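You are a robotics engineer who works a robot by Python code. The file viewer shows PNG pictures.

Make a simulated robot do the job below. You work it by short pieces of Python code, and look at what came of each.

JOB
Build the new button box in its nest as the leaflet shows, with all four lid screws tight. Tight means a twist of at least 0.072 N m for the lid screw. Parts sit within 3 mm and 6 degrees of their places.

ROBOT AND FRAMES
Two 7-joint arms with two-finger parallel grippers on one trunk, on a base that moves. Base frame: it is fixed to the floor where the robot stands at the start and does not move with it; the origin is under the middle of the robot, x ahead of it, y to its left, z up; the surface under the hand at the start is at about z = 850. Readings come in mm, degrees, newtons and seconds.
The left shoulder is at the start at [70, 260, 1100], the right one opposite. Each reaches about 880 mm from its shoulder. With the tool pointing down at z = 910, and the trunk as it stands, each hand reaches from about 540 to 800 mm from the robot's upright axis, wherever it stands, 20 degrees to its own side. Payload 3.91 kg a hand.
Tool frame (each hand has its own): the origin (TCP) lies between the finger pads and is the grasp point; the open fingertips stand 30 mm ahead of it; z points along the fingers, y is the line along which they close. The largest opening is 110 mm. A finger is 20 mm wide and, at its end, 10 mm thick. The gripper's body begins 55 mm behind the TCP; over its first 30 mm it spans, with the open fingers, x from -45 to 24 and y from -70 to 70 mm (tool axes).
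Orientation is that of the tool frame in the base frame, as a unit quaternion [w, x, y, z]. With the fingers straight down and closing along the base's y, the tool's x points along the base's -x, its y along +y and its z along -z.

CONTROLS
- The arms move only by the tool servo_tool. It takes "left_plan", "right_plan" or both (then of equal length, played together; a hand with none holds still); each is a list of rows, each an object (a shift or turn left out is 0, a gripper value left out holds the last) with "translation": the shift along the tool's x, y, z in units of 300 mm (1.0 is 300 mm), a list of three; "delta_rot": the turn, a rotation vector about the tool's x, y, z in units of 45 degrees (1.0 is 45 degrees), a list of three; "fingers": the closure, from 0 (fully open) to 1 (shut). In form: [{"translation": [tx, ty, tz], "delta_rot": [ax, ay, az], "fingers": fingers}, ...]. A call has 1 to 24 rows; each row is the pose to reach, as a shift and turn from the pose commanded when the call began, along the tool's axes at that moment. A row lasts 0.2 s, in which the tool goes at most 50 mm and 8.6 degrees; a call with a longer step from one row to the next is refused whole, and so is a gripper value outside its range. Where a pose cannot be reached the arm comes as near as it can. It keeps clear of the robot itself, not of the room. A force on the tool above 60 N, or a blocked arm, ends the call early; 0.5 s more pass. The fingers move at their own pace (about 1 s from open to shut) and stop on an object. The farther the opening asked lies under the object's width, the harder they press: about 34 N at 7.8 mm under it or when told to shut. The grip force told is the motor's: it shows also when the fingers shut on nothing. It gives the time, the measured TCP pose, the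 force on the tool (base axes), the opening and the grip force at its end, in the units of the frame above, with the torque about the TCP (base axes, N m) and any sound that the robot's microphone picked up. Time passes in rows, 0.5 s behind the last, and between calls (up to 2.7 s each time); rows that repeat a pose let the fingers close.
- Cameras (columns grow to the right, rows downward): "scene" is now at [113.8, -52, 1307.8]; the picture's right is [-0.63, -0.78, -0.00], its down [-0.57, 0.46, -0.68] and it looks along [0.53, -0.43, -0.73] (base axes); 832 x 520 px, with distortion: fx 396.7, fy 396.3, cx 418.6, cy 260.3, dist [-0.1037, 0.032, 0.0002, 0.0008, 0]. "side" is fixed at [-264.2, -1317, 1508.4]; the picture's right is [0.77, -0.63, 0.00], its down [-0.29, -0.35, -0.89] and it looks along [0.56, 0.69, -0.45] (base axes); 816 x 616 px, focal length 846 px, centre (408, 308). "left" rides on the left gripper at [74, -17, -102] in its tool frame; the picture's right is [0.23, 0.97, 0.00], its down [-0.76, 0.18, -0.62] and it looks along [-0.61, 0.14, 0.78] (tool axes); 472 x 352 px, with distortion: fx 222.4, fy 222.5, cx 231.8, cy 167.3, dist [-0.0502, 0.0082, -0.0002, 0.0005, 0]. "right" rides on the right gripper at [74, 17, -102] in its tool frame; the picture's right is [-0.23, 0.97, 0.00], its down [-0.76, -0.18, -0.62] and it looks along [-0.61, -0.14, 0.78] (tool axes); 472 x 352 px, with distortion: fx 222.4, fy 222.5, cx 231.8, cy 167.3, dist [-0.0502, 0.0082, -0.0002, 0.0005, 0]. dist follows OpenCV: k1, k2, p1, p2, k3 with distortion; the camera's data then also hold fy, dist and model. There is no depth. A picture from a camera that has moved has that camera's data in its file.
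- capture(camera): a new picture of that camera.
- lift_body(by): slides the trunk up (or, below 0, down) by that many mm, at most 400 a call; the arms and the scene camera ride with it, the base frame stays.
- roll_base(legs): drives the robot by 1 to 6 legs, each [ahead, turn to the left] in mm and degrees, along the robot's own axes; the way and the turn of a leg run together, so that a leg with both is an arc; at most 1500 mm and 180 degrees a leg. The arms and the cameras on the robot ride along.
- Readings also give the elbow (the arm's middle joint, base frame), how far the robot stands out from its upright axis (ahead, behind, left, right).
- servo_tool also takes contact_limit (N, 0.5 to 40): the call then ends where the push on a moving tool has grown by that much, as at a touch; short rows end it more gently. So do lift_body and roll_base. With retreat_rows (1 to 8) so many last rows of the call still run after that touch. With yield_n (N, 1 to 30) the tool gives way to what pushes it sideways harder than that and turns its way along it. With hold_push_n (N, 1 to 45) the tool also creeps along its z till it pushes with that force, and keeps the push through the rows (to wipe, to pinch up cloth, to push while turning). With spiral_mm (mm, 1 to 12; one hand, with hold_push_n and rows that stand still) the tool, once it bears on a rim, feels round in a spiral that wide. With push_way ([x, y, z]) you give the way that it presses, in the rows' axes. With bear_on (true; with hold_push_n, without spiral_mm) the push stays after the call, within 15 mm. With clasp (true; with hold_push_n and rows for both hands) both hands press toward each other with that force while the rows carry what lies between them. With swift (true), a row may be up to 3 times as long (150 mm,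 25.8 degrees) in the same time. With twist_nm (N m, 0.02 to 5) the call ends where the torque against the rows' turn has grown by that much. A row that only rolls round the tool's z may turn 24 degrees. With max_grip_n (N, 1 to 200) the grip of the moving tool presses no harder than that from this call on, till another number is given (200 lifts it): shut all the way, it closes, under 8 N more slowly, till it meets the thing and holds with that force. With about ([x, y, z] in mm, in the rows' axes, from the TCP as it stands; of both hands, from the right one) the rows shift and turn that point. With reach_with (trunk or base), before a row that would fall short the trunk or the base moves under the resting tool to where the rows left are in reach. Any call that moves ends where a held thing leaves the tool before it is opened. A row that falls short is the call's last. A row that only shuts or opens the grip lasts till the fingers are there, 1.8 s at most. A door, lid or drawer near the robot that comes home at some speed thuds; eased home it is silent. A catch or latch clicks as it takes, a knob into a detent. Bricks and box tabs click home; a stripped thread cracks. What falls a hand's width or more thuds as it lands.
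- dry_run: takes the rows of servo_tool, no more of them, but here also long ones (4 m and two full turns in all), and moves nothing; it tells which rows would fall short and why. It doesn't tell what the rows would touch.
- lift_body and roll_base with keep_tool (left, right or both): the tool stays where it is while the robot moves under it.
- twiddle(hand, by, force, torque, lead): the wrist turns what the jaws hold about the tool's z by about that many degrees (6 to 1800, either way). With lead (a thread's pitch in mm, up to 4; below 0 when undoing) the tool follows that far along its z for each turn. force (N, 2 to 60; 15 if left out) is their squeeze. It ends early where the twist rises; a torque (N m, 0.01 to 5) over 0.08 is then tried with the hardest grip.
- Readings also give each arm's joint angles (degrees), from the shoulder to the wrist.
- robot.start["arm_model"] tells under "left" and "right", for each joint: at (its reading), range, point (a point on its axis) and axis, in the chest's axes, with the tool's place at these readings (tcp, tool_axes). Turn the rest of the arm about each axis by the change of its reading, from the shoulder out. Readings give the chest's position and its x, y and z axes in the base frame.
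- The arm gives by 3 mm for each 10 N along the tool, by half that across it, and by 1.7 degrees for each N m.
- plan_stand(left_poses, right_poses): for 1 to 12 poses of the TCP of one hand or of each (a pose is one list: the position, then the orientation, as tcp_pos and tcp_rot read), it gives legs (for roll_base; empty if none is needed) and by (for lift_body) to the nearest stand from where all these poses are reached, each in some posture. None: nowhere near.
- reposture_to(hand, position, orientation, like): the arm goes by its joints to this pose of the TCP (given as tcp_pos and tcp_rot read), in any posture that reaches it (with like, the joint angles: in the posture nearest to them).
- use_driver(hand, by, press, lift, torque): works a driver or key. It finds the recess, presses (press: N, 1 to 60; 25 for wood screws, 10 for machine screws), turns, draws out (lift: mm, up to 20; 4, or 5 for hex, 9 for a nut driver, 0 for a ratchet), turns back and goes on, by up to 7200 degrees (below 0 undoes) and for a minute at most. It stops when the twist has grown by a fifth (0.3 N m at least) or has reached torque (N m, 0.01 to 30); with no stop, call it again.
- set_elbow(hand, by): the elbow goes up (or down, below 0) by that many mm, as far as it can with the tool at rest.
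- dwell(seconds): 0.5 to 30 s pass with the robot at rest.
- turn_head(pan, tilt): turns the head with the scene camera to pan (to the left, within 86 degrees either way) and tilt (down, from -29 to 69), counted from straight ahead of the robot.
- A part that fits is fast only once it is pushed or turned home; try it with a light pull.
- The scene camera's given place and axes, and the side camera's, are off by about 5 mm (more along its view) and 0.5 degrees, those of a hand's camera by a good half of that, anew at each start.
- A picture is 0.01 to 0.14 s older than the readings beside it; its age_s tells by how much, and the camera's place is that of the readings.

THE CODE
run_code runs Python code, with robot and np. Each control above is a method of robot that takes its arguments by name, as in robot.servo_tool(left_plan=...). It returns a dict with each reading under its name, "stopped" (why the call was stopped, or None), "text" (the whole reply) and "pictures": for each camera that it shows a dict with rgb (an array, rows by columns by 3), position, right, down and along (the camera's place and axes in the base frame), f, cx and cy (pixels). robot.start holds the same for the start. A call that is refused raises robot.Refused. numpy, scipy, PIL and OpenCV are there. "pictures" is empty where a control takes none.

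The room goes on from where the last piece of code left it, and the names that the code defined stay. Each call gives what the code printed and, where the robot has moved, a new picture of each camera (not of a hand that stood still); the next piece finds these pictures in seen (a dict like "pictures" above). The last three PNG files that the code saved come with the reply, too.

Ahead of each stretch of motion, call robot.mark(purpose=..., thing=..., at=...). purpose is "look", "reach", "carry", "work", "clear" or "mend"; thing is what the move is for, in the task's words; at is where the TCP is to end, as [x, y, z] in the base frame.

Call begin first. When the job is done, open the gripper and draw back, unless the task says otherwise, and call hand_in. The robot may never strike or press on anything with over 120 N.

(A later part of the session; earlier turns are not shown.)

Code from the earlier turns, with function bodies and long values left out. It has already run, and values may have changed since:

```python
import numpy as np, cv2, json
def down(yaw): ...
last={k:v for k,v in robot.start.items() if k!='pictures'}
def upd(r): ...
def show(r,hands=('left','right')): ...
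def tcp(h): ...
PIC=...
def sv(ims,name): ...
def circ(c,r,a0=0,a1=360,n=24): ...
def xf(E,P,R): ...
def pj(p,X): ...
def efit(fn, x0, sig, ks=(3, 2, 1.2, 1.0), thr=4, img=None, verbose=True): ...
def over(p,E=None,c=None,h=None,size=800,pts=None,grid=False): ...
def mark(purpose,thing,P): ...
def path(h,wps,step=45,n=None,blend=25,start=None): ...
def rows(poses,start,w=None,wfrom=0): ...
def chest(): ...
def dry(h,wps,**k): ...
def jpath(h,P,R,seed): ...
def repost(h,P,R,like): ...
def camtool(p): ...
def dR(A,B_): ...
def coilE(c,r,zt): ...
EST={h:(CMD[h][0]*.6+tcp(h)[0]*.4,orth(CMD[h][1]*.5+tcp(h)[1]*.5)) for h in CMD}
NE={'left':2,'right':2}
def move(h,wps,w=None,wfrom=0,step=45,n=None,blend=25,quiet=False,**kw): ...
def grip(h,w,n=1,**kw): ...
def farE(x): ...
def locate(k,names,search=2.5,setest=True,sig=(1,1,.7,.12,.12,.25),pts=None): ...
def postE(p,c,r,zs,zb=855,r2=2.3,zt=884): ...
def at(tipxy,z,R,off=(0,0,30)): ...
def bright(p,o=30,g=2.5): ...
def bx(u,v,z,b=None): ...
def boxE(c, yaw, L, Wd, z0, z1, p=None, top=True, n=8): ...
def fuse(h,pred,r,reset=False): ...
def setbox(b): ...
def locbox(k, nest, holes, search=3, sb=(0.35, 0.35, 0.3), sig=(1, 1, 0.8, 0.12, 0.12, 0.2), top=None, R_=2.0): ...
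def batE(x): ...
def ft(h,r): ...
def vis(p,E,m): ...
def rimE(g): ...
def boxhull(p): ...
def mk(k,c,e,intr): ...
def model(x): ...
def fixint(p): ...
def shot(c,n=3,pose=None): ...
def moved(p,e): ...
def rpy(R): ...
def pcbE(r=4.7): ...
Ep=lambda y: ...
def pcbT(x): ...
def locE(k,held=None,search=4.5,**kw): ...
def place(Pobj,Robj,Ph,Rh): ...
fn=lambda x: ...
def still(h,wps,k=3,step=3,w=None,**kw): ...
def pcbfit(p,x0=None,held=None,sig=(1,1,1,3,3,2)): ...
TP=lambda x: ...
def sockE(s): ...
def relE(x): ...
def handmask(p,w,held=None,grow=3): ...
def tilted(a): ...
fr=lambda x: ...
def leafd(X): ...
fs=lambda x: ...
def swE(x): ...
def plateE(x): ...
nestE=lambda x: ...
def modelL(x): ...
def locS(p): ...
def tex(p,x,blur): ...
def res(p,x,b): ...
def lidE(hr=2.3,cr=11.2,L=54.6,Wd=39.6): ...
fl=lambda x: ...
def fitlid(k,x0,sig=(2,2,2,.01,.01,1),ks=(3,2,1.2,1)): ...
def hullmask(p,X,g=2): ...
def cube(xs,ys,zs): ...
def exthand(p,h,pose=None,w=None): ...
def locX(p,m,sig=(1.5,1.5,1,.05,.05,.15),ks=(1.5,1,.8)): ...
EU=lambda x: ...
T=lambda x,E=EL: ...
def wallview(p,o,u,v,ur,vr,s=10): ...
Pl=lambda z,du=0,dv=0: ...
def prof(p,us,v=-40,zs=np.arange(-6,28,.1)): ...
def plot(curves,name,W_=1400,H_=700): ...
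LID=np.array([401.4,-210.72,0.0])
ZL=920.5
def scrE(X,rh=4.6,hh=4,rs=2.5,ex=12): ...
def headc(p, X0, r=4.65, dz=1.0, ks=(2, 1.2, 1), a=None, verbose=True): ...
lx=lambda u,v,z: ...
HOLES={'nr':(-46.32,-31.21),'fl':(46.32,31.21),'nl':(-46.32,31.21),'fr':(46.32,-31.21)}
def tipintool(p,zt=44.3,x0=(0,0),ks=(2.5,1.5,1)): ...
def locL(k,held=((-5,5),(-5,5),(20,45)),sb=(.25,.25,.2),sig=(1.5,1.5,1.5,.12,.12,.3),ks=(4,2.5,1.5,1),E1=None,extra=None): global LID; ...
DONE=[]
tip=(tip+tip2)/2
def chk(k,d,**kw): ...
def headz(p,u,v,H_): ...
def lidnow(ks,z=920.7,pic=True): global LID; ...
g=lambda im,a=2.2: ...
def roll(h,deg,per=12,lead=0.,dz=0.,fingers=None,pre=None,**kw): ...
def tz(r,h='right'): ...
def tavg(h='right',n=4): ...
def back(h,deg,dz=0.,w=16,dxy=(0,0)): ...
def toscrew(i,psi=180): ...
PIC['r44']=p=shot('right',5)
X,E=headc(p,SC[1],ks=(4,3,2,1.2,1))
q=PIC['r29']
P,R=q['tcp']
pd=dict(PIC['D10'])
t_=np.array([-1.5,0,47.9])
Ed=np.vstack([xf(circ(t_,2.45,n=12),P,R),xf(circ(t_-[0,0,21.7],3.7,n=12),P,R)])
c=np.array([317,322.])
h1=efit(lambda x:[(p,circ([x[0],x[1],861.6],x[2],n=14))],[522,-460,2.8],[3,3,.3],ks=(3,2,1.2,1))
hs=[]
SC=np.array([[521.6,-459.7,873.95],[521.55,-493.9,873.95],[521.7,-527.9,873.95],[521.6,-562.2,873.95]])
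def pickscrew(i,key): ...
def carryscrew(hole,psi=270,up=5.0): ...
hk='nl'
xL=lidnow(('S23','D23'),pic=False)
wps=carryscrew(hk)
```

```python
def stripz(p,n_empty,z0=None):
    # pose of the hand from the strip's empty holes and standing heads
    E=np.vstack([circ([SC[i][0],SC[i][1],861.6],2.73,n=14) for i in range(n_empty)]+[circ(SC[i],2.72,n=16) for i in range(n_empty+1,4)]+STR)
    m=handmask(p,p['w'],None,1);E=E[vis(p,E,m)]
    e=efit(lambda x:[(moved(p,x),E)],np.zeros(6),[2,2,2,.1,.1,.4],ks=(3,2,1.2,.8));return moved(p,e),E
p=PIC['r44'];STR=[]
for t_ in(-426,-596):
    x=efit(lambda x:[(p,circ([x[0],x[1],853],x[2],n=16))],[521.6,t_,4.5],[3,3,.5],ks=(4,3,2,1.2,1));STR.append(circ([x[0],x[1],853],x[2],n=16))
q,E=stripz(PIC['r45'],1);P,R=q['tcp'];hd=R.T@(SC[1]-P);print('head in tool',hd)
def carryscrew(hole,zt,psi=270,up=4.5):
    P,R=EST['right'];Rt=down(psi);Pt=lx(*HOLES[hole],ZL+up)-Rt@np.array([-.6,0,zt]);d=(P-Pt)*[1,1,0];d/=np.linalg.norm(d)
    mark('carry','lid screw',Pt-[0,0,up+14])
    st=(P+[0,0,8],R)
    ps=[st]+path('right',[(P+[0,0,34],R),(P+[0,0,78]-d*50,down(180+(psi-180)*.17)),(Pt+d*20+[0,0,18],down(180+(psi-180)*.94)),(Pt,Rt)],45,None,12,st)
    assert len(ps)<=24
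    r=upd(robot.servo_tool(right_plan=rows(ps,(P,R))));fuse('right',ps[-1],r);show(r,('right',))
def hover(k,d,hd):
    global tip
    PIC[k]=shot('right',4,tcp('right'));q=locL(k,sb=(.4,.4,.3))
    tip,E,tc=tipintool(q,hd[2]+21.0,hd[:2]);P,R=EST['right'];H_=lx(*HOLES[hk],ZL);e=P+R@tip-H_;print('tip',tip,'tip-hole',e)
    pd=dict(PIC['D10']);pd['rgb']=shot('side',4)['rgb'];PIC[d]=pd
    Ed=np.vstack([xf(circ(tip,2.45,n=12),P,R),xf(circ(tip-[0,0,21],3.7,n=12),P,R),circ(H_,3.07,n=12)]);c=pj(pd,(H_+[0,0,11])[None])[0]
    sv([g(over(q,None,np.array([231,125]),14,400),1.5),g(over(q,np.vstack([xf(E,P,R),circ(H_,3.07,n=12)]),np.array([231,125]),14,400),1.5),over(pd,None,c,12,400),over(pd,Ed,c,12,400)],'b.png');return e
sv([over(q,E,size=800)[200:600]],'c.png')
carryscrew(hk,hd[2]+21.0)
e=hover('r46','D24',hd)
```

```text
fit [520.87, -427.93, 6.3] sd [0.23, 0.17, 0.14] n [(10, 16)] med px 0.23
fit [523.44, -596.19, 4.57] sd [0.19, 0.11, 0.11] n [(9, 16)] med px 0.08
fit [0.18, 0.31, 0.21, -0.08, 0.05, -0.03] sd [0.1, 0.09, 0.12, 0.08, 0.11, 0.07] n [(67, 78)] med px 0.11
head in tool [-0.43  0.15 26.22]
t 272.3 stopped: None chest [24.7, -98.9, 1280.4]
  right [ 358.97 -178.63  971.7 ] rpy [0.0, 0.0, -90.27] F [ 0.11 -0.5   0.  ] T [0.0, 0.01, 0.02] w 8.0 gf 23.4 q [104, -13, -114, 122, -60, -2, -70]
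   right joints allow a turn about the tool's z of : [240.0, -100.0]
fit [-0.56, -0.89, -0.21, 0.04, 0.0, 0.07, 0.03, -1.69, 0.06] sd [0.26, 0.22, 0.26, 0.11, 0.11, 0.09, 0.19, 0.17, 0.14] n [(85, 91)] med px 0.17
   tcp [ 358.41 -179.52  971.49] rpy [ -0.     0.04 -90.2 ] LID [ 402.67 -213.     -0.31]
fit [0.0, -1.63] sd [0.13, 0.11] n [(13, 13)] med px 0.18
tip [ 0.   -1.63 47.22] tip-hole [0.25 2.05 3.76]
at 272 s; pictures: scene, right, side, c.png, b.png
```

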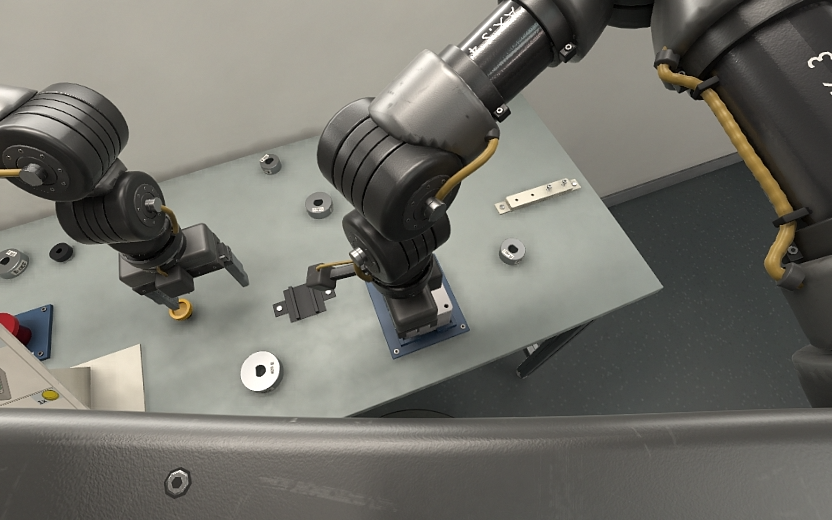

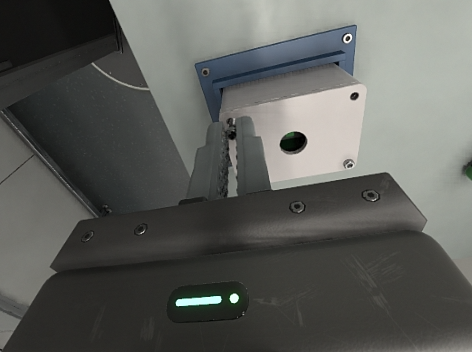

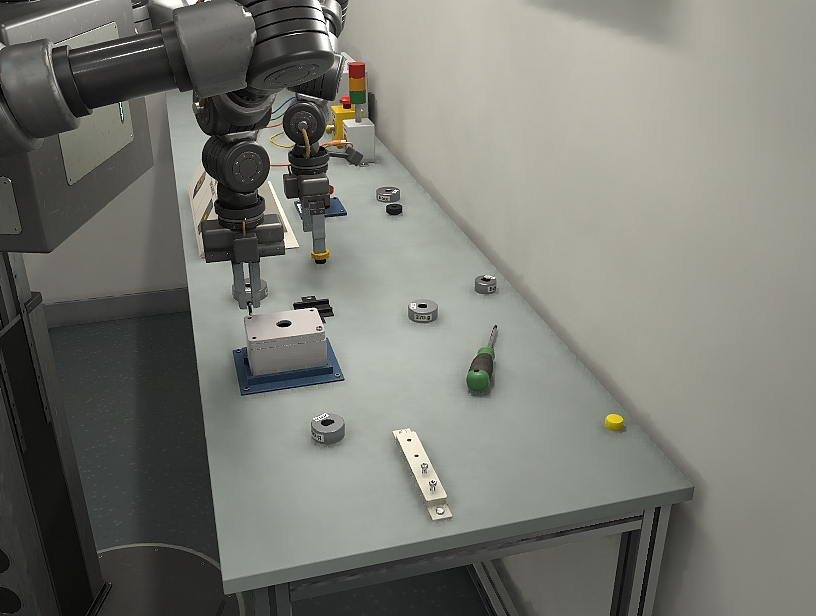

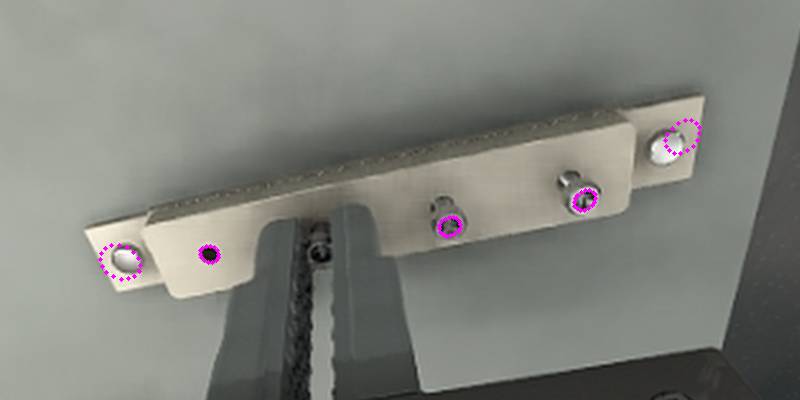

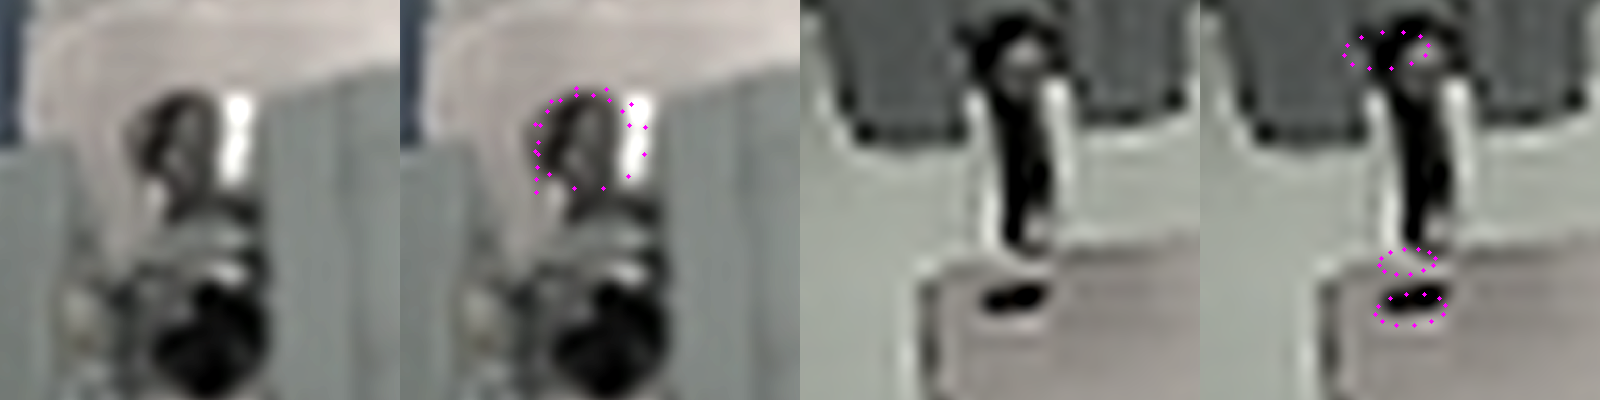

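```python
def hover(k,d,hd,pose=None):
    global tip
    PIC[k]=shot('right',4,pose or tcp('right'));q=locL(k,sb=(.6,.6,.3))
    tip=hd+[0,0,21.0];P,R=EST['right'];H_=lx(*HOLES[hk],ZL);e=P+R@tip-H_;print('tip',tip,'tip-hole',e)
    pd=dict(PIC['D10']);pd['rgb']=shot('side',4)['rgb'];PIC[d]=pd
    Es=np.vstack([xf(circ(tip,2.45,n=12),P,R),circ(H_,3.07,n=12)])
    Ed=np.vstack([Es,xf(circ(tip-[0,0,21],3.7,n=12),P,R)]);Ed[:,:2]+=xL[:2]-LID[:2];c=pj(pd,(H_+[0,0,11])[None])[0]
    sv([g(over(q,None,np.array([231,125]),14,400),1.5),g(over(q,Es,np.array([231,125]),14,400),1.5),over(pd,None,c,12,400),over(pd,Ed,c,12,400)],'b.png');return e
tip=hd+[0,0,21.0];Rt=down(270)
r=move('right',[(lx(*HOLES[hk],ZL+2.6)+[.2,.4,0]-Rt@tip,Rt)],n=2)
e=hover('r47','D25',hd,EST['right'])
```

```text
t 273.2 stopped: None chest [24.8, -98.8, 1280.4]
  right [ 356.36 -179.65  970.8 ] rpy [0.06, 0.1, -89.7] F [ 0.22  0.75 -0.1 ] T [0.01, -0.01, 0.02] w 8.0 gf 23.2 q [104, -12, -114, 123, -60, -2, -70]
   right joints allow a turn about the tool's z of : [240.0, -100.0]
    read-aim [-0.22  1.06  0.48] est [ 356.53 -180.5   970.42]
fit [-0.38, -0.55, 0.37, -0.0, 0.02, 0.08, -0.05, 0.04, -0.17] sd [0.27, 0.22, 0.25, 0.1, 0.11, 0.1, 0.2, 0.16, 0.15] n [(87, 92)] med px 0.12
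   tcp [ 356.15 -181.05  970.79] rpy [ -0.01   0.02 -89.86] LID [ 402.62 -212.96   -0.48]
tip [-0.43  0.15 47.22] tip-hole [-0.27 -0.1   3.06]
at 273 s; pictures: scene, side, b.png
```

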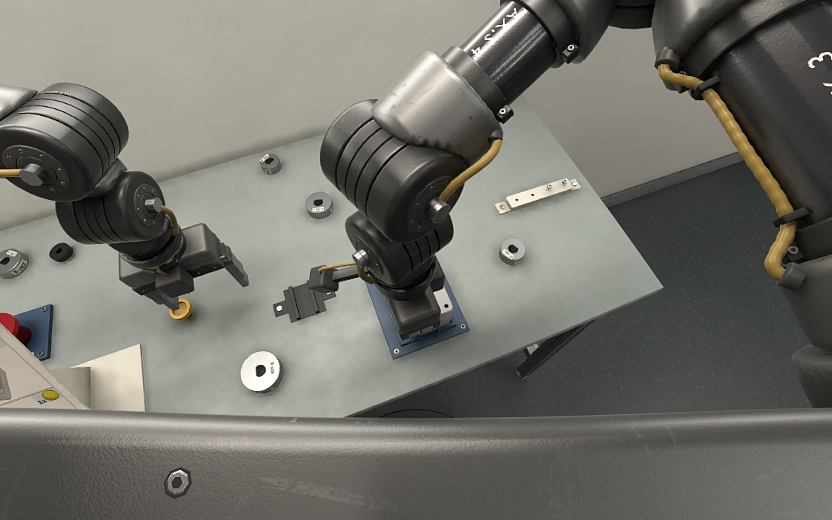

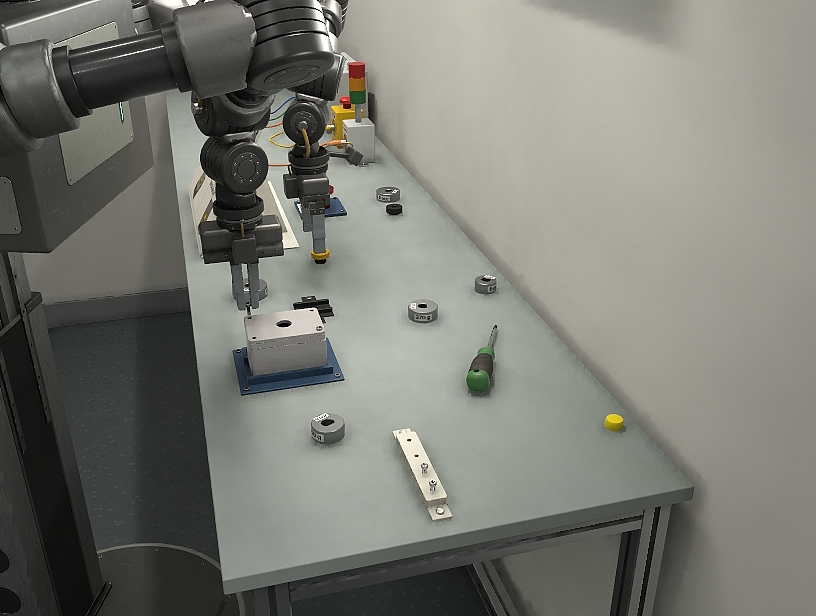

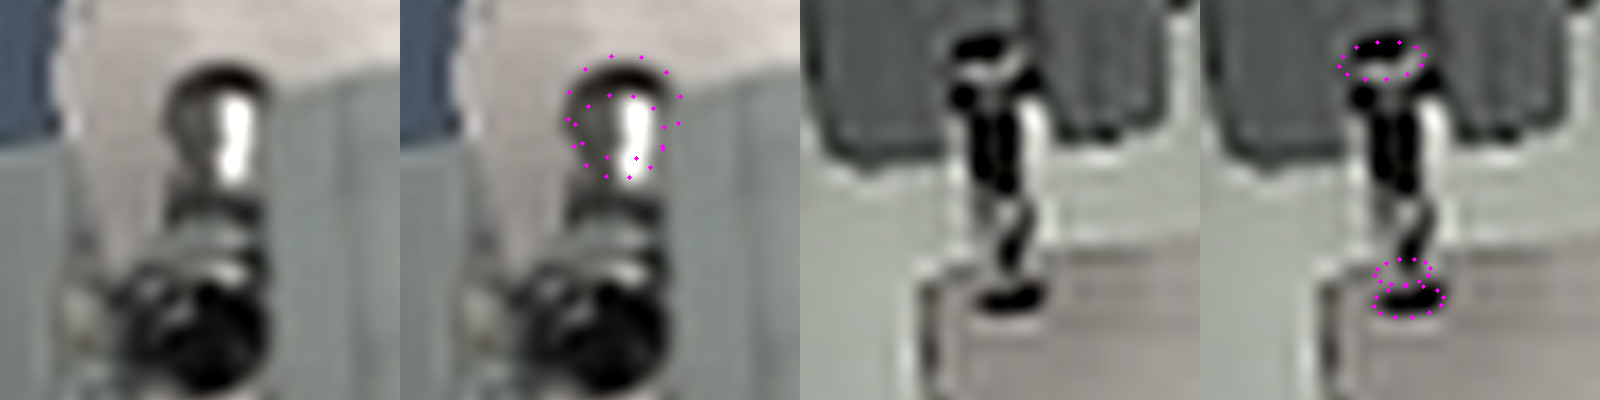

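```python
P,R=EST['right']
r=move('right',[(P+[.1,-.15,-2],Rt),(P+[.1,-.15,-19.5],Rt)],step=3.5,blend=1,contact_limit=3)
e=chk('r48','D26',sb=(.6,.6,.5))
```

```text
t 275.3 stopped: stopped in row 7 (right hand): the force on the tool changed by as much as was asked; the commanded pose now lies on the row's line, as far along as the tool got chest [24.7, -98.8, 1280.4]
  right [ 355.7  -178.63  953.2 ] rpy [-0.13, -0.19, -90.27] F [-1.51 -0.54  0.3 ] T [-0.01, 0.03, -0.02] w 8.0 gf 23.6 q [102, -13, -116, 121, -59, -4, -70]
   right joints allow a turn about the tool's z of : [240.0, -100.0]
   stopped in row 7 (right hand) : the force on the tool changed by as much as was asked; the commanded pose now lies on the row's line, as far along as the tool got
    read-aim [-0.55  2.57  1.91] est [ 355.7  -178.63  953.2 ]
fit [0.1, -2.29, 0.17, 0.16, 0.04, 0.05, -0.61, 0.58, 0.14] sd [0.25, 0.29, 0.24, 0.17, 0.12, 0.08, 0.21, 0.2, 0.15] n [(82, 85)] med px 0.15
   tcp [ 355.8  -180.92  953.37] rpy [ -0.17  -0.03 -90.22] LID [ 402.01 -212.37   -0.34]
hole in tool [ 0.05  0.17 32.87]
at 275 s; pictures: scene, right, side, b.png
```

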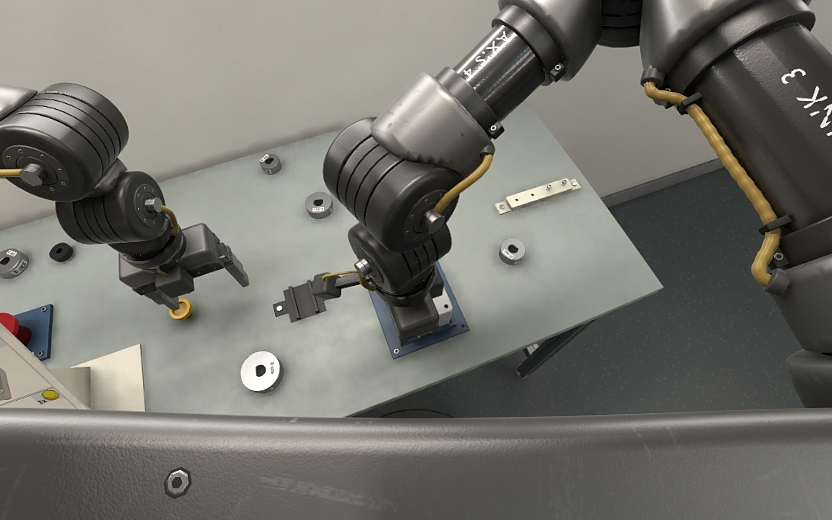

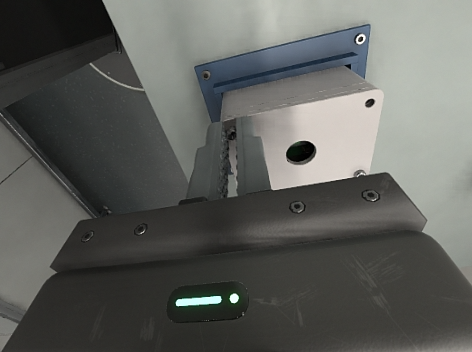

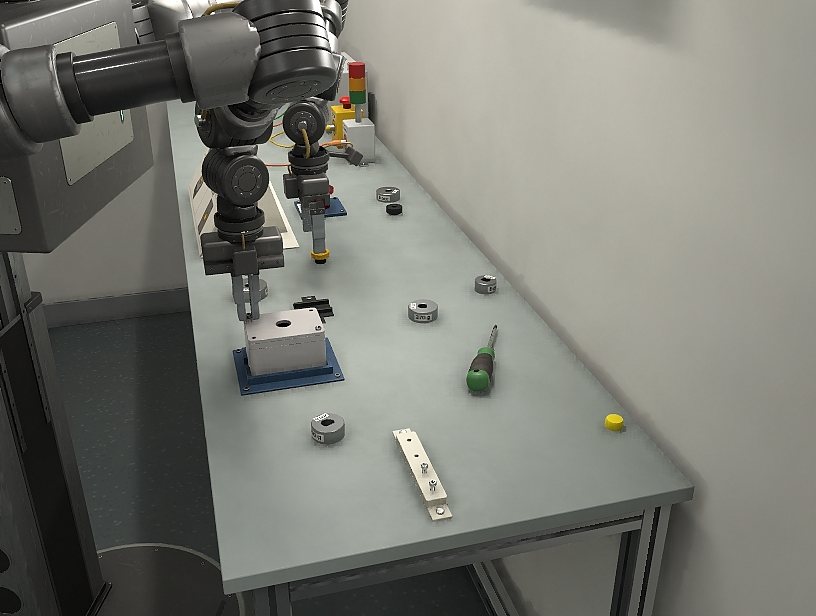

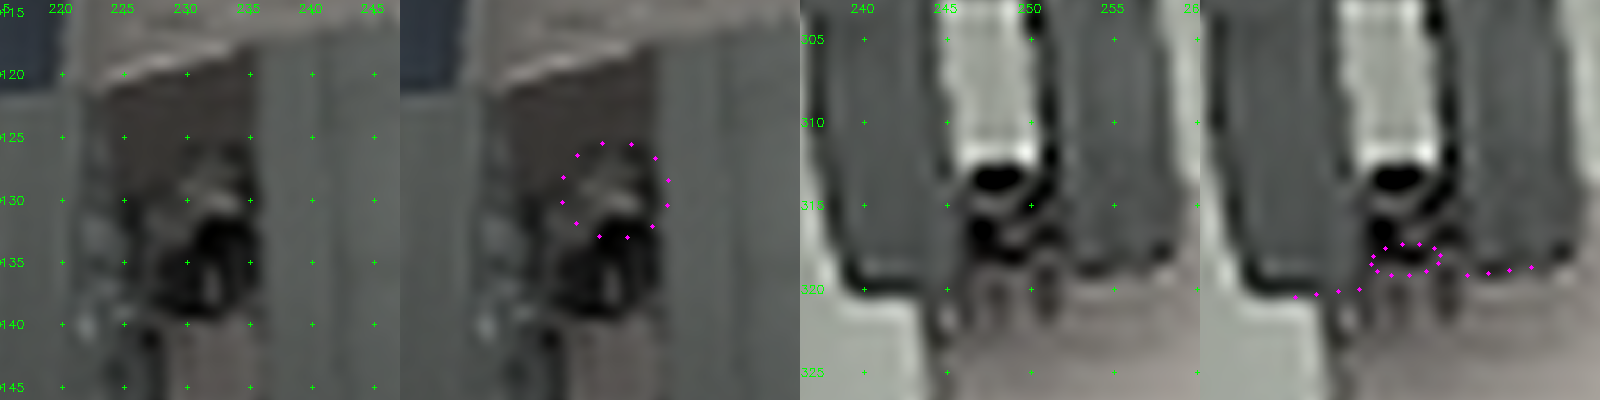

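```python
def j7(h='right'): return last[h+'_joint angles'][6]
def quickloc(k='tmp'):
    global LID
    import io,contextlib
    with contextlib.redirect_stdout(io.StringIO()):
        lidnow(('Stmp','Dtmp'),pic=False);L0=LID.copy();P,R=tcp('right')
        PIC[k]=shot('right',3,(lx(*HOLES[hk],ZL)-R@np.array([-.5,0,32.3]),R));q=locL(k,sb=(.7,.7,.4))
    P,R=EST['right'];e=R.T@(lx(*HOLES[hk],ZL)-P);print('   hole in tool',e,'LID',L0);return e
def regrip(to,e,zaim,n_grip=18):
    # open, roll back to wrist angle `to`, recentre on the way, shut
    deg=j7()-to;f=1-16/110;n=int(np.ceil(abs(deg)/23.5));d=np.clip([(e[0]+.5)*.7,e[1]*.7,(e[2]-zaim)*.8],-1.2,1.2)/300
    rw=[{'fingers':f}]+[{'translation':(d*(i+1)/n).tolist(),'delta_rot':[0,0,-deg*(i+1)/n/45],'fingers':f} for i in range(n)]
    rw+=[dict(rw[-1],fingers=1)]
    r=upd(robot.servo_tool(right_plan=rw,max_grip_n=n_grip));show(r,('right',));return r
mark('work','lid screw',EST['right'][0])
TURN=0;a=j7();r=roll('right',150-a,per=18,lead=.8,dz=.3,twist_nm=.085);TURN+=j7()-a;e=quickloc()
if not r['stopped']:
    regrip(-150,e,32.7);a=j7();r=roll('right',150-a,per=20,lead=.8,twist_nm=.085);TURN+=j7()-a;e=quickloc()
print(TURN)
def headpic(k='tmp'):
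    q=PIC[k];H_=lx(*HOLES[hk],ZL)
    sv([g(over(q,None,np.array([232,133]),12,400,grid=True),1.5),g(over(q,np.vstack([circ(H_+[0,0,4],3.7,n=16)]),np.array([232,133]),12,400),1.5),over(q,q['E'],size=400)],'b.png')
headpic()
```

```text
t 278.4 stopped: None chest [23.8, -99.4, 1279.8]
  right [ 355.97 -178.51  952.7 ] rpy [-0.11, 0.03, 49.28] F [ 0.02 -0.54  2.4 ] T [0.0, 0.04, 0.0] w 8.0 gf 24.0 q [96, -10, -110, 121, -69, -6, 149]
   right joints allow a turn about the tool's z of : [20.0, -320.0]
   rolled 219.6 tz 0.0
numpy/_core/fromnumeric.py:3860: RuntimeWarning: Mean of empty slice.
  return _methods._mean(a, axis=axis, dtype=dtype,
numpy/_core/_methods.py:144: RuntimeWarning: invalid value encountered in scalar divide
  ret = ret.dtype.type(ret / rcount)
   hole in tool [-1.28 -0.36 32.74] LID [ 402.82 -211.42    0.12]
t 282.8 stopped: None chest [24.8, -99.2, 1279.5]
  right [ 355.89 -179.09  952.2 ] rpy [-0.22, -0.07, -11.51] F [-0.01 -0.22  0.1 ] T [-0.01, 0.01, 0.01] w 7.9 gf 23.2 q [103, -14, -118, 121, -57, -4, -149]
   right joints allow a turn about the tool's z of : [320.0, -20.0]
t 284.1 stopped: stopped in row 5 (right hand): the torque grew by the amount asked; the commanded pose is now the measured one chest [24.9, -99.1, 1279.5]
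  right [ 356.03 -179.14  952.2 ] rpy [-0.16, 0.0, -64.17] F [-0.65  0.48  0.2 ] T [0.03, 0.01, 0.01] w 7.9 gf 23.5 q [100, -12, -115, 121, -62, -5, -97]
   right joints allow a turn about the tool's z of : [270.0, -70.0]
   stopped in row 5 (right hand) : the torque grew by the amount asked; the commanded pose is now the measured one
   rolled 51.9 tz 0.01
   hole in tool [-0.12  0.28 31.74] LID [ 403.13 -211.11   -1.04]
271.5
at 284 s; pictures: scene, right, side, b.png
```

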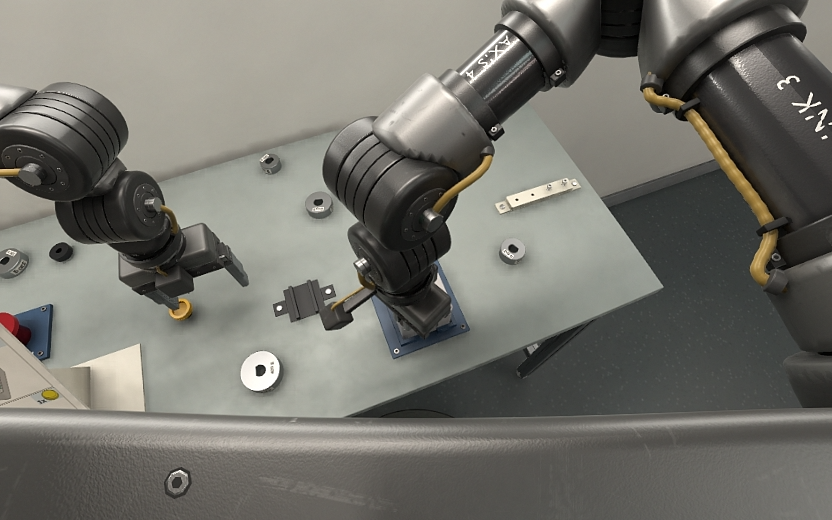

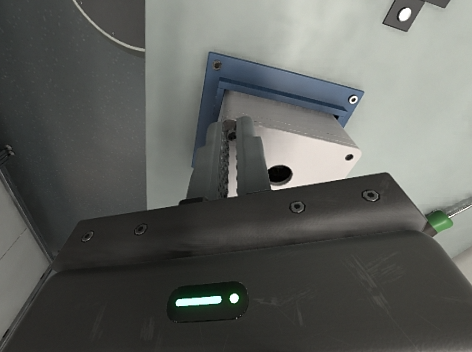

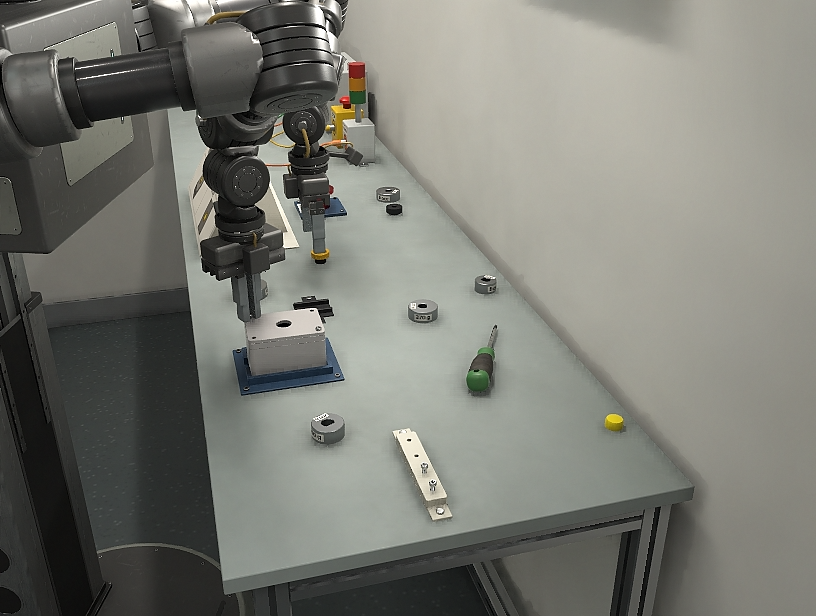

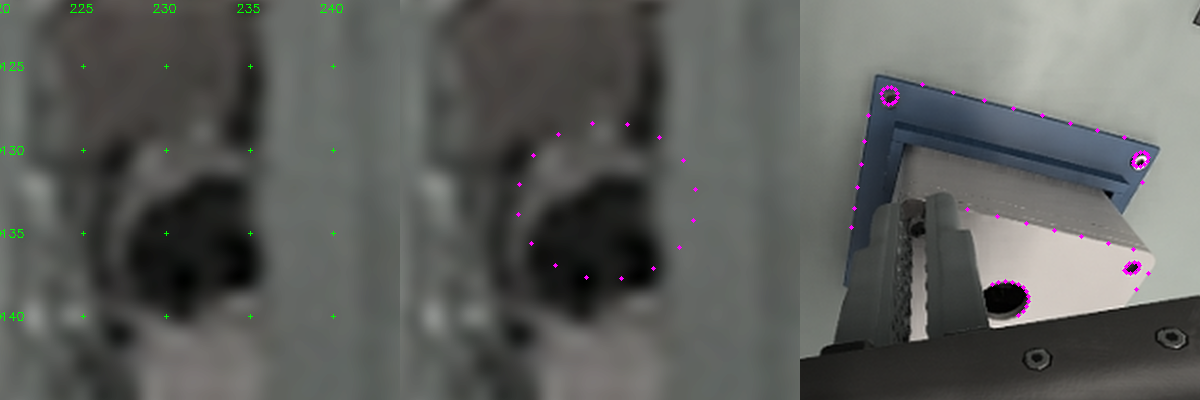

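```python
import warnings;warnings.filterwarnings('ignore')
a=j7();r=roll('right',150-a,per=18,lead=.5,twist_nm=.12);TURN+=j7()-a;e=quickloc();HP=[PIC['tmp']]
for za in(32.5,32.4):
    if r['stopped']: break
    regrip(-150,e,za);a=j7();r=roll('right',150-a,per=18,lead=.7,twist_nm=.12);TURN+=j7()-a;e=quickloc();PIC['tmp']['H']=lx(*HOLES[hk],ZL);HP.append(PIC['tmp'])
print(TURN);headpic()
sv([over(q,None,np.array([232,133]),12,400,grid=True) for q in HP],'c.png')
```

```text
t 287.9 stopped: stopped in row 9 (right hand): the torque grew by the amount asked; the commanded pose is now the measured one chest [24.3, -99.9, 1278.5]
  right [ 356.03 -179.14  952.1 ] rpy [-0.06, 0.1, 145.25] F [ 0.54 -1.51  0.1 ] T [0.01, 0.0, 0.01] w 7.9 gf 23.9 q [95, -10, -109, 121, -71, -6, 53]
   right joints allow a turn about the tool's z of : [120.0, -220.0]
   stopped in row 9 (right hand) : the torque grew by the amount asked; the commanded pose is now the measured one
   rolled 149.9 tz 0.01
   hole in tool [-0.97 -0.54 32.36] LID [ 403.07 -211.3    -0.85]
421.4
at 288 s; pictures: scene, right, side, b.png, c.png
```

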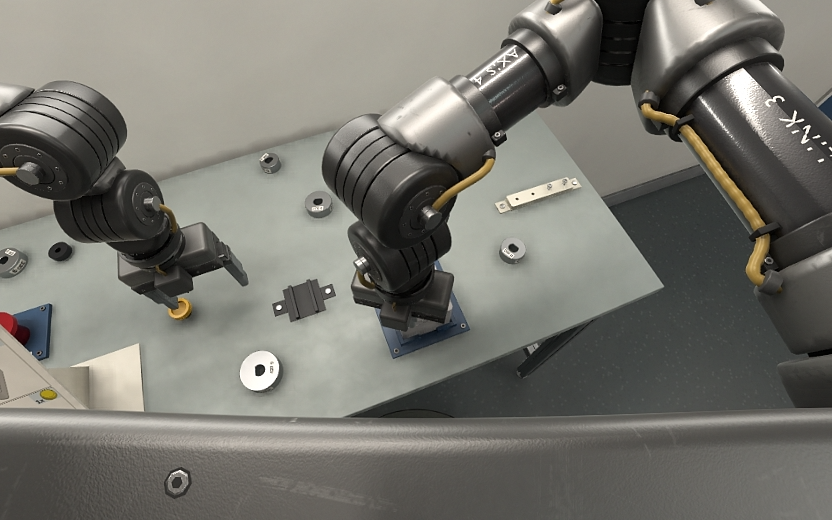

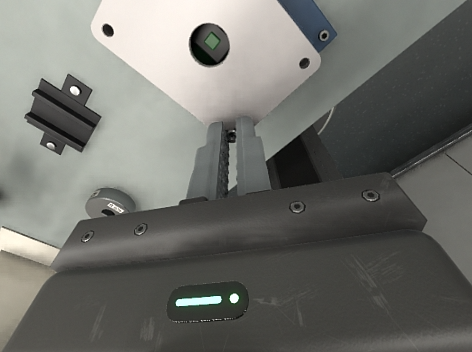

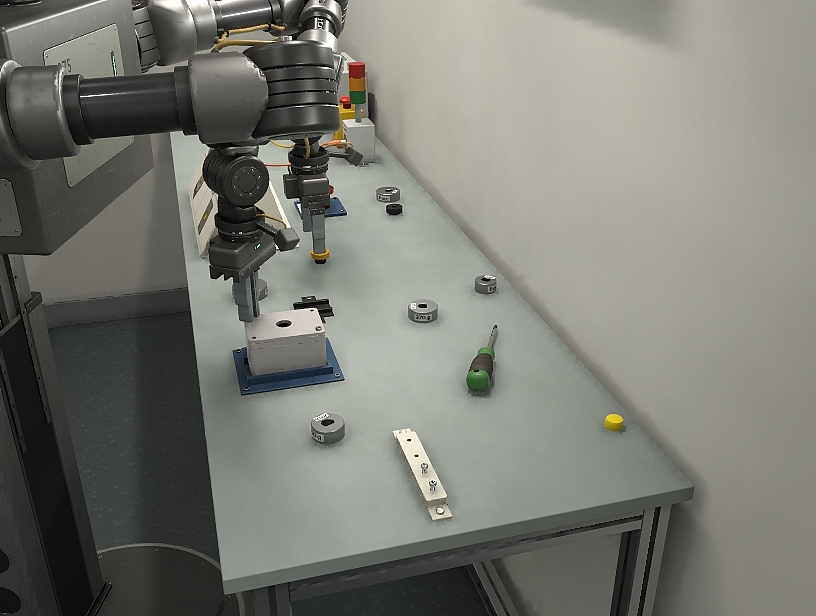

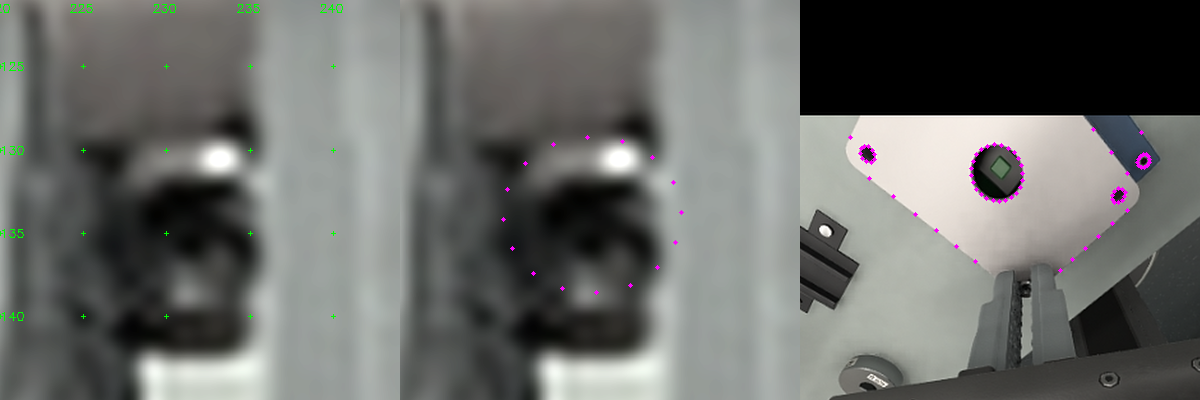

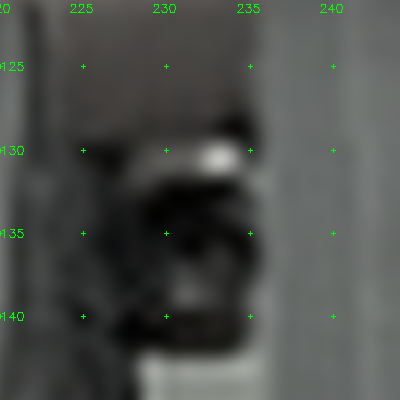

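```python
a=j7();r=roll('right',12,per=4);TURN+=j7()-a;tavg(n=2);e=quickloc();HP.append(PIC['tmp'])
sv([g(over(q,None,np.array([232,133]),12,400,grid=True),1.7) for q in HP],'c.png')
```

```text
t 288.8 stopped: None chest [24.1, -99.8, 1278.5]
  right [ 356.07 -179.23  952.1 ] rpy [0.07, -0.09, 133.6] F [-0.62 -0.59 -0.3 ] T [0.0, -0.01, 0.04] w 7.9 gf 23.2 q [94, -10, -108, 121, -72, -6, 64]
   right joints allow a turn about the tool's z of : [100.0, -240.0]
   rolled 11.5 tz 0.04
   torques z [0.04, -0.02, 0.0] mean [0.0, -0.01, 0.007] F [-0.43 -0.3   0.17]
   hole in tool [-1.08 -0.61 32.55] LID [ 403.11 -211.1    -0.98]
at 290 s; pictures: scene, right, side, c.png
```

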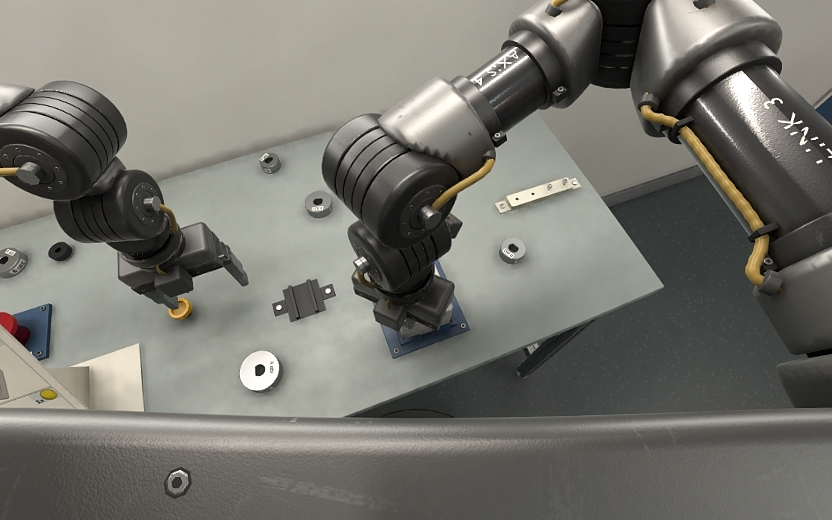

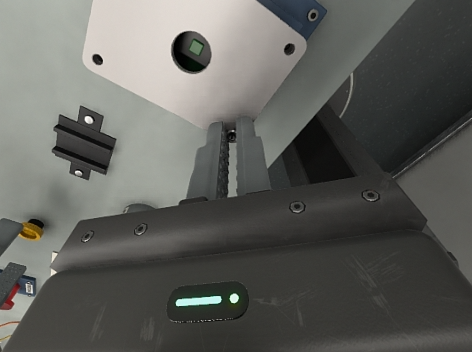

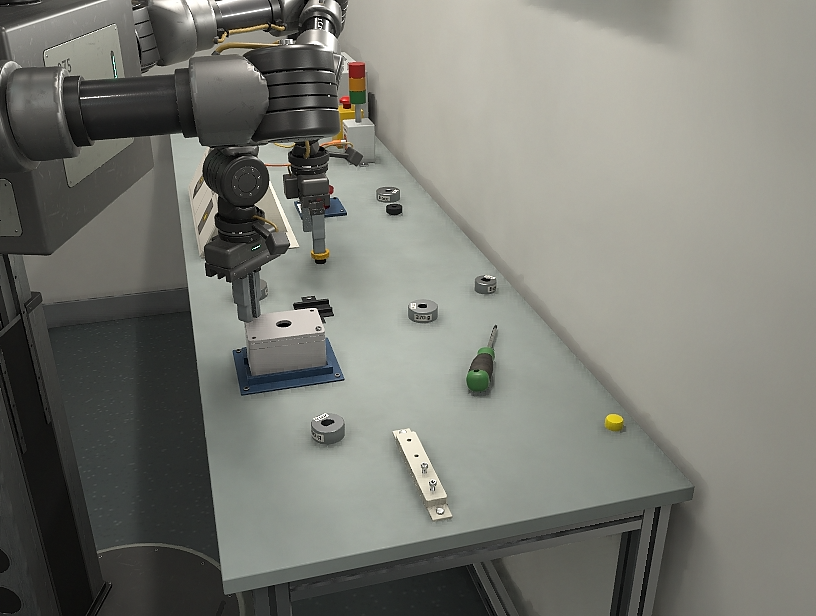

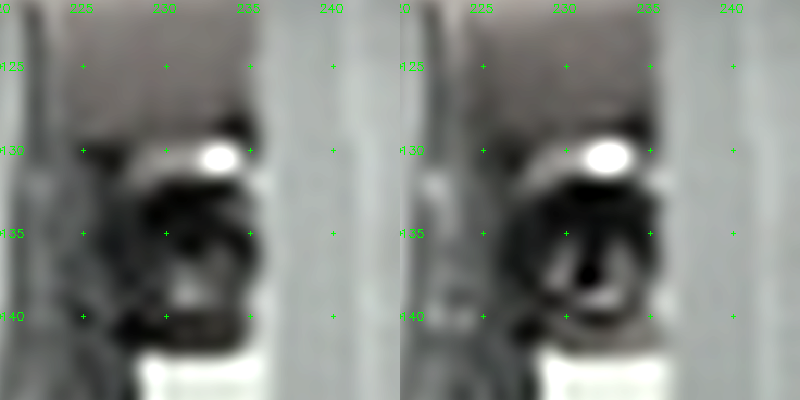

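```python
a=j7();r=roll('right',150-a,per=20,lead=.5);TURN+=j7()-a;e=quickloc();HP=[]
def rundown(zs,e):
    global TURN
    for za in zs:
        regrip(-150,e,za);a=j7();r=roll('right',150-a,per=20,lead=.6);TURN+=j7()-a;e=quickloc();PIC['tmp']['H']=lx(*HOLES[hk],ZL);HP.append(PIC['tmp'])
        if r['stopped'] or 'heard' in r or abs(e[2]-32.2)>1.6 or np.hypot(e[0]+.5,e[1])>3 or not 7<r['right_gripper_width']<9 or np.linalg.norm(r['right_contact_force'])>10: print('CHECK');break
    print('TURN',TURN)
    sv([over(q,circ(q['H']+[0,0,4],3.7,n=16),np.array([232,133]),12,320,grid=True) for q in HP],'c.png');return e
e=rundown((32.5,32.4,32.3,32.2),e)
```

```text
t 291.2 stopped: None chest [24.2, -98.7, 1276.3]
  right [ 356.12 -179.1   952.1 ] rpy [0.0, 0.0, 47.53] F [-0.62 -0.59  2.9 ] T [0.02, 0.03, 0.02] w 7.9 gf 23.4 q [94, -10, -108, 121, -72, -6, 150]
   right joints allow a turn about the tool's z of : [20.0, -320.0]
   rolled 86.2 tz 0.02
   hole in tool [-1.53 -0.41 32.51] LID [ 403.14 -211.66   -0.97]
t 295.6 stopped: None chest [23.9, -97.5, 1278.6]
  right [ 357.5  -180.03  953.2 ] rpy [0.07, -0.22, -11.77] F [ 0.13 -0.81 -0.4 ] T [0.01, -0.01, 0.02] w 7.9 gf 23.6 q [103, -14, -118, 121, -57, -4, -149]
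   right joints allow a turn about the tool's z of : [320.0, -20.0]
t 299.1 stopped: None chest [23.6, -98.4, 1278.5]
  right [ 357.21 -179.61  951.  ] rpy [-0.03, -0.11, 48.83] F [0.93 1.38 3.  ] T [0.03, 0.03, 0.03] w 8.0 gf 23.7 q [94, -10, -108, 121, -72, -6, 149]
   right joints allow a turn about the tool's z of : [20.0, -320.0]
   rolled 297.7 tz 0.03
   hole in tool [-0.44 -0.28 32.36] LID [ 403.26 -211.85   -0.81]
t 303.2 stopped: None chest [24.7, -98.9, 1277.4]
  right [ 358.46 -179.72  952.  ] rpy [0.0, 0.0, -11.88] F [-0.98 -1.51  0.9 ] T [-0.01, -0.03, -0.01] w 8.1 gf 21.5 q [103, -13, -118, 121, -57, -4, -149]
   right joints allow a turn about the tool's z of : [320.0, -20.0]
t 306.7 stopped: None chest [24.1, -98.5, 1277.8]
  right [ 358.27 -179.8   952.4 ] rpy [-0.16, -0.2, 48.47] F [0.55 1.   2.5 ] T [0.04, 0.0, 0.01] w 8.0 gf 21.6 q [94, -10, -108, 121, -72, -6, 149]
   right joints allow a turn about the tool's z of : [20.0, -320.0]
   rolled 298.2 tz 0.01
   hole in tool [-0.23 -0.37 32.37] LID [ 403.38 -211.65   -0.87]
t 311.0 stopped: None chest [24.1, -98.4, 1279.5]
  right [ 358.56 -179.46  952.4 ] rpy [-0.33, -0.1, -11.62] F [-0.64 -1.8   4.4 ] T [0.03, -0.01, -0.03] w 8.0 gf 24.0 q [103, -14, -118, 121, -57, -4, -149]
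   right joints allow a turn about the tool's z of : [320.0, -20.0]
t 314.5 stopped: None chest [24.3, -98.4, 1279.5]
  right [ 355.68 -178.85  952.2 ] rpy [-0.05, -0.22, 49.05] F [1.08 1.78 6.5 ] T [0.01, 0.04, 0.04] w 8.0 gf 23.2 q [94, -10, -109, 121, -71, -6, 149]
   right joints allow a turn about the tool's z of : [20.0, -320.0]
   rolled 297.8 tz 0.04
   hole in tool [-0.51 -0.37 32.47] LID [ 403.26 -211.89   -0.93]
t 318.9 stopped: None chest [23.8, -98.0, 1279.2]
  right [ 355.93 -180.92  951.8 ] rpy [0.11, 0.03, -12.13] F [-2.8   0.42  7.7 ] T [0.01, 0.06, -0.02] w 8.1 gf 23.2 q [104, -14, -118, 121, -56, -4, -148]
   right joints allow a turn about the tool's z of : [320.0, -20.0]
t 322.4 stopped: None chest [23.6, -98.0, 1279.9]
  right [ 355.63 -181.49  951.9 ] rpy [0.03, 0.11, 49.64] F [-1.59  0.4   8.1 ] T [0.01, 0.08, 0.05] w 7.8 gf 22.0 q [95, -10, -109, 121, -70, -6, 148]
   right joints allow a turn about the tool's z of : [20.0, -320.0]
   rolled 296.5 tz 0.05
   hole in tool [-2.4  -0.35 32.53] LID [ 403.37 -211.59   -0.92]
TURN 1709.3
at 322 s; pictures: scene, right, side, c.png
```

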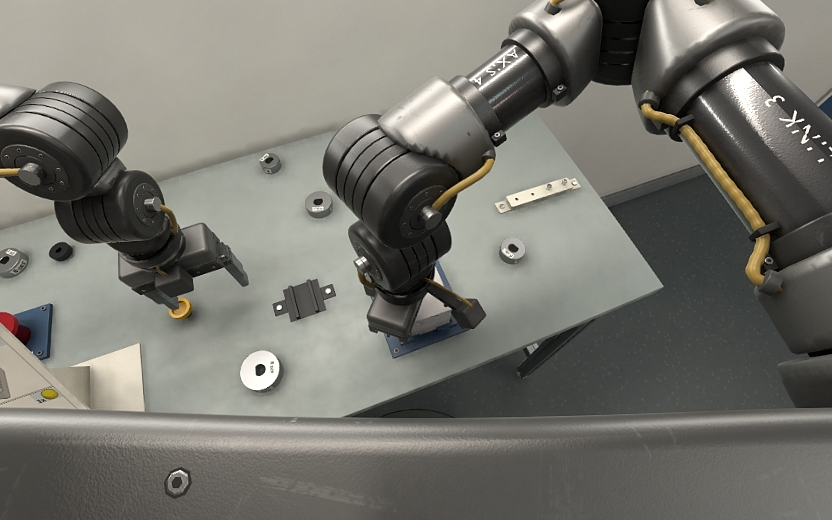

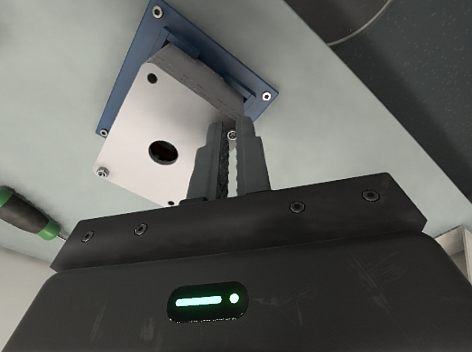

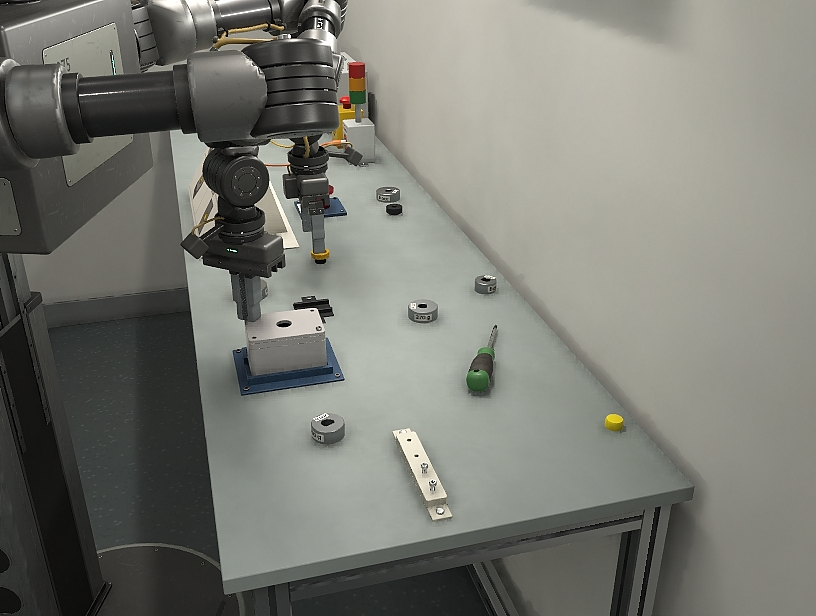

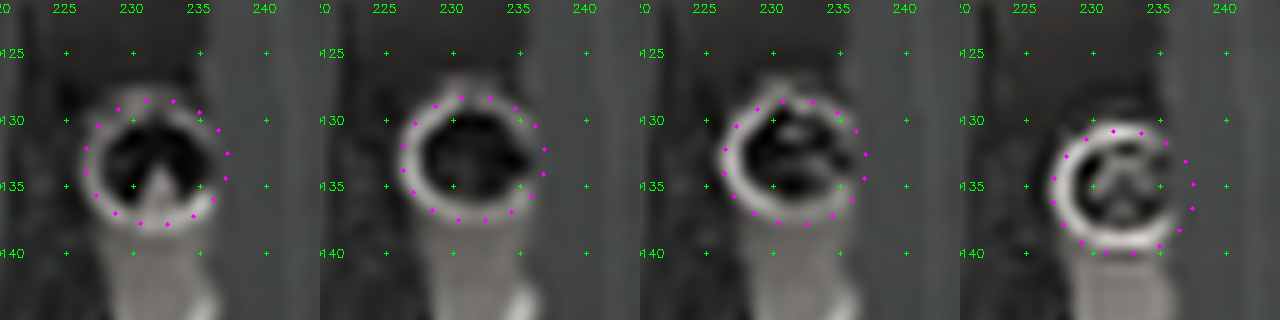

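```python
def regrip(to,e,dz,n_grip=18):
    deg=j7()-to;f=1-16/110;n=int(np.ceil(abs(deg)/23.5));d=np.r_[np.clip([(e[0]+.8)*.6,e[1]*.5],-1.2,1.2),0]/300;z=np.array([0,0,dz/300])
    rw=[{'fingers':f}]+[{'translation':(z+d*(i+1)/n).tolist(),'delta_rot':[0,0,-deg*(i+1)/n/45],'fingers':f} for i in range(n)]
    rw+=[dict(rw[-1],fingers=1)]
    r=upd(robot.servo_tool(right_plan=rw,max_grip_n=n_grip));show(r,('right',));return r
r=regrip(-90,e,-2.7,200)
PIC['r50']=shot('right',4)
a=j7();r=roll('right',20,per=3.4,twist_nm=.22);TURN+=j7()-a;tavg(n=3);e=quickloc('r51')
def sidecmp(hs):
    pd=PIC['Dtmp'];o=[]
    for k in hs:
        H_=bx(*HOLES[k],ZL,np.array([xL[0],xL[1],xL[5]-180]));c=pj(pd,(H_+[0,0,3])[None])[0];o.append(over(pd,circ(H_+[0,0,4],3.7,n=12),c,9,400))
    return o
xL=lidnow(('Stmp','Dtmp'),pic=False)
sv([g(over(PIC[k],None,np.array([232,134]),11,400,grid=True),1.7) for k in('r50','r51')]+sidecmp(['fr','nl']),'c.png')
```

```text
Traceback (most recent call last):
  File "code130", line 6, in <module>
    r=regrip(-90,e,-2.7,200)
  File "code130", line 5, in regrip
    r=upd(robot.servo_tool(right_plan=rw,max_grip_n=n_grip));show(r,('right',));return r
          ~~~~~~~~~~~~~~~~^^^^^^^^^^^^^^^^^^^^^^^^^^^^^^^^^
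Refused: row 2 steps farther than a row can; nothing moved
at 322 s; pictures: scene, side
```

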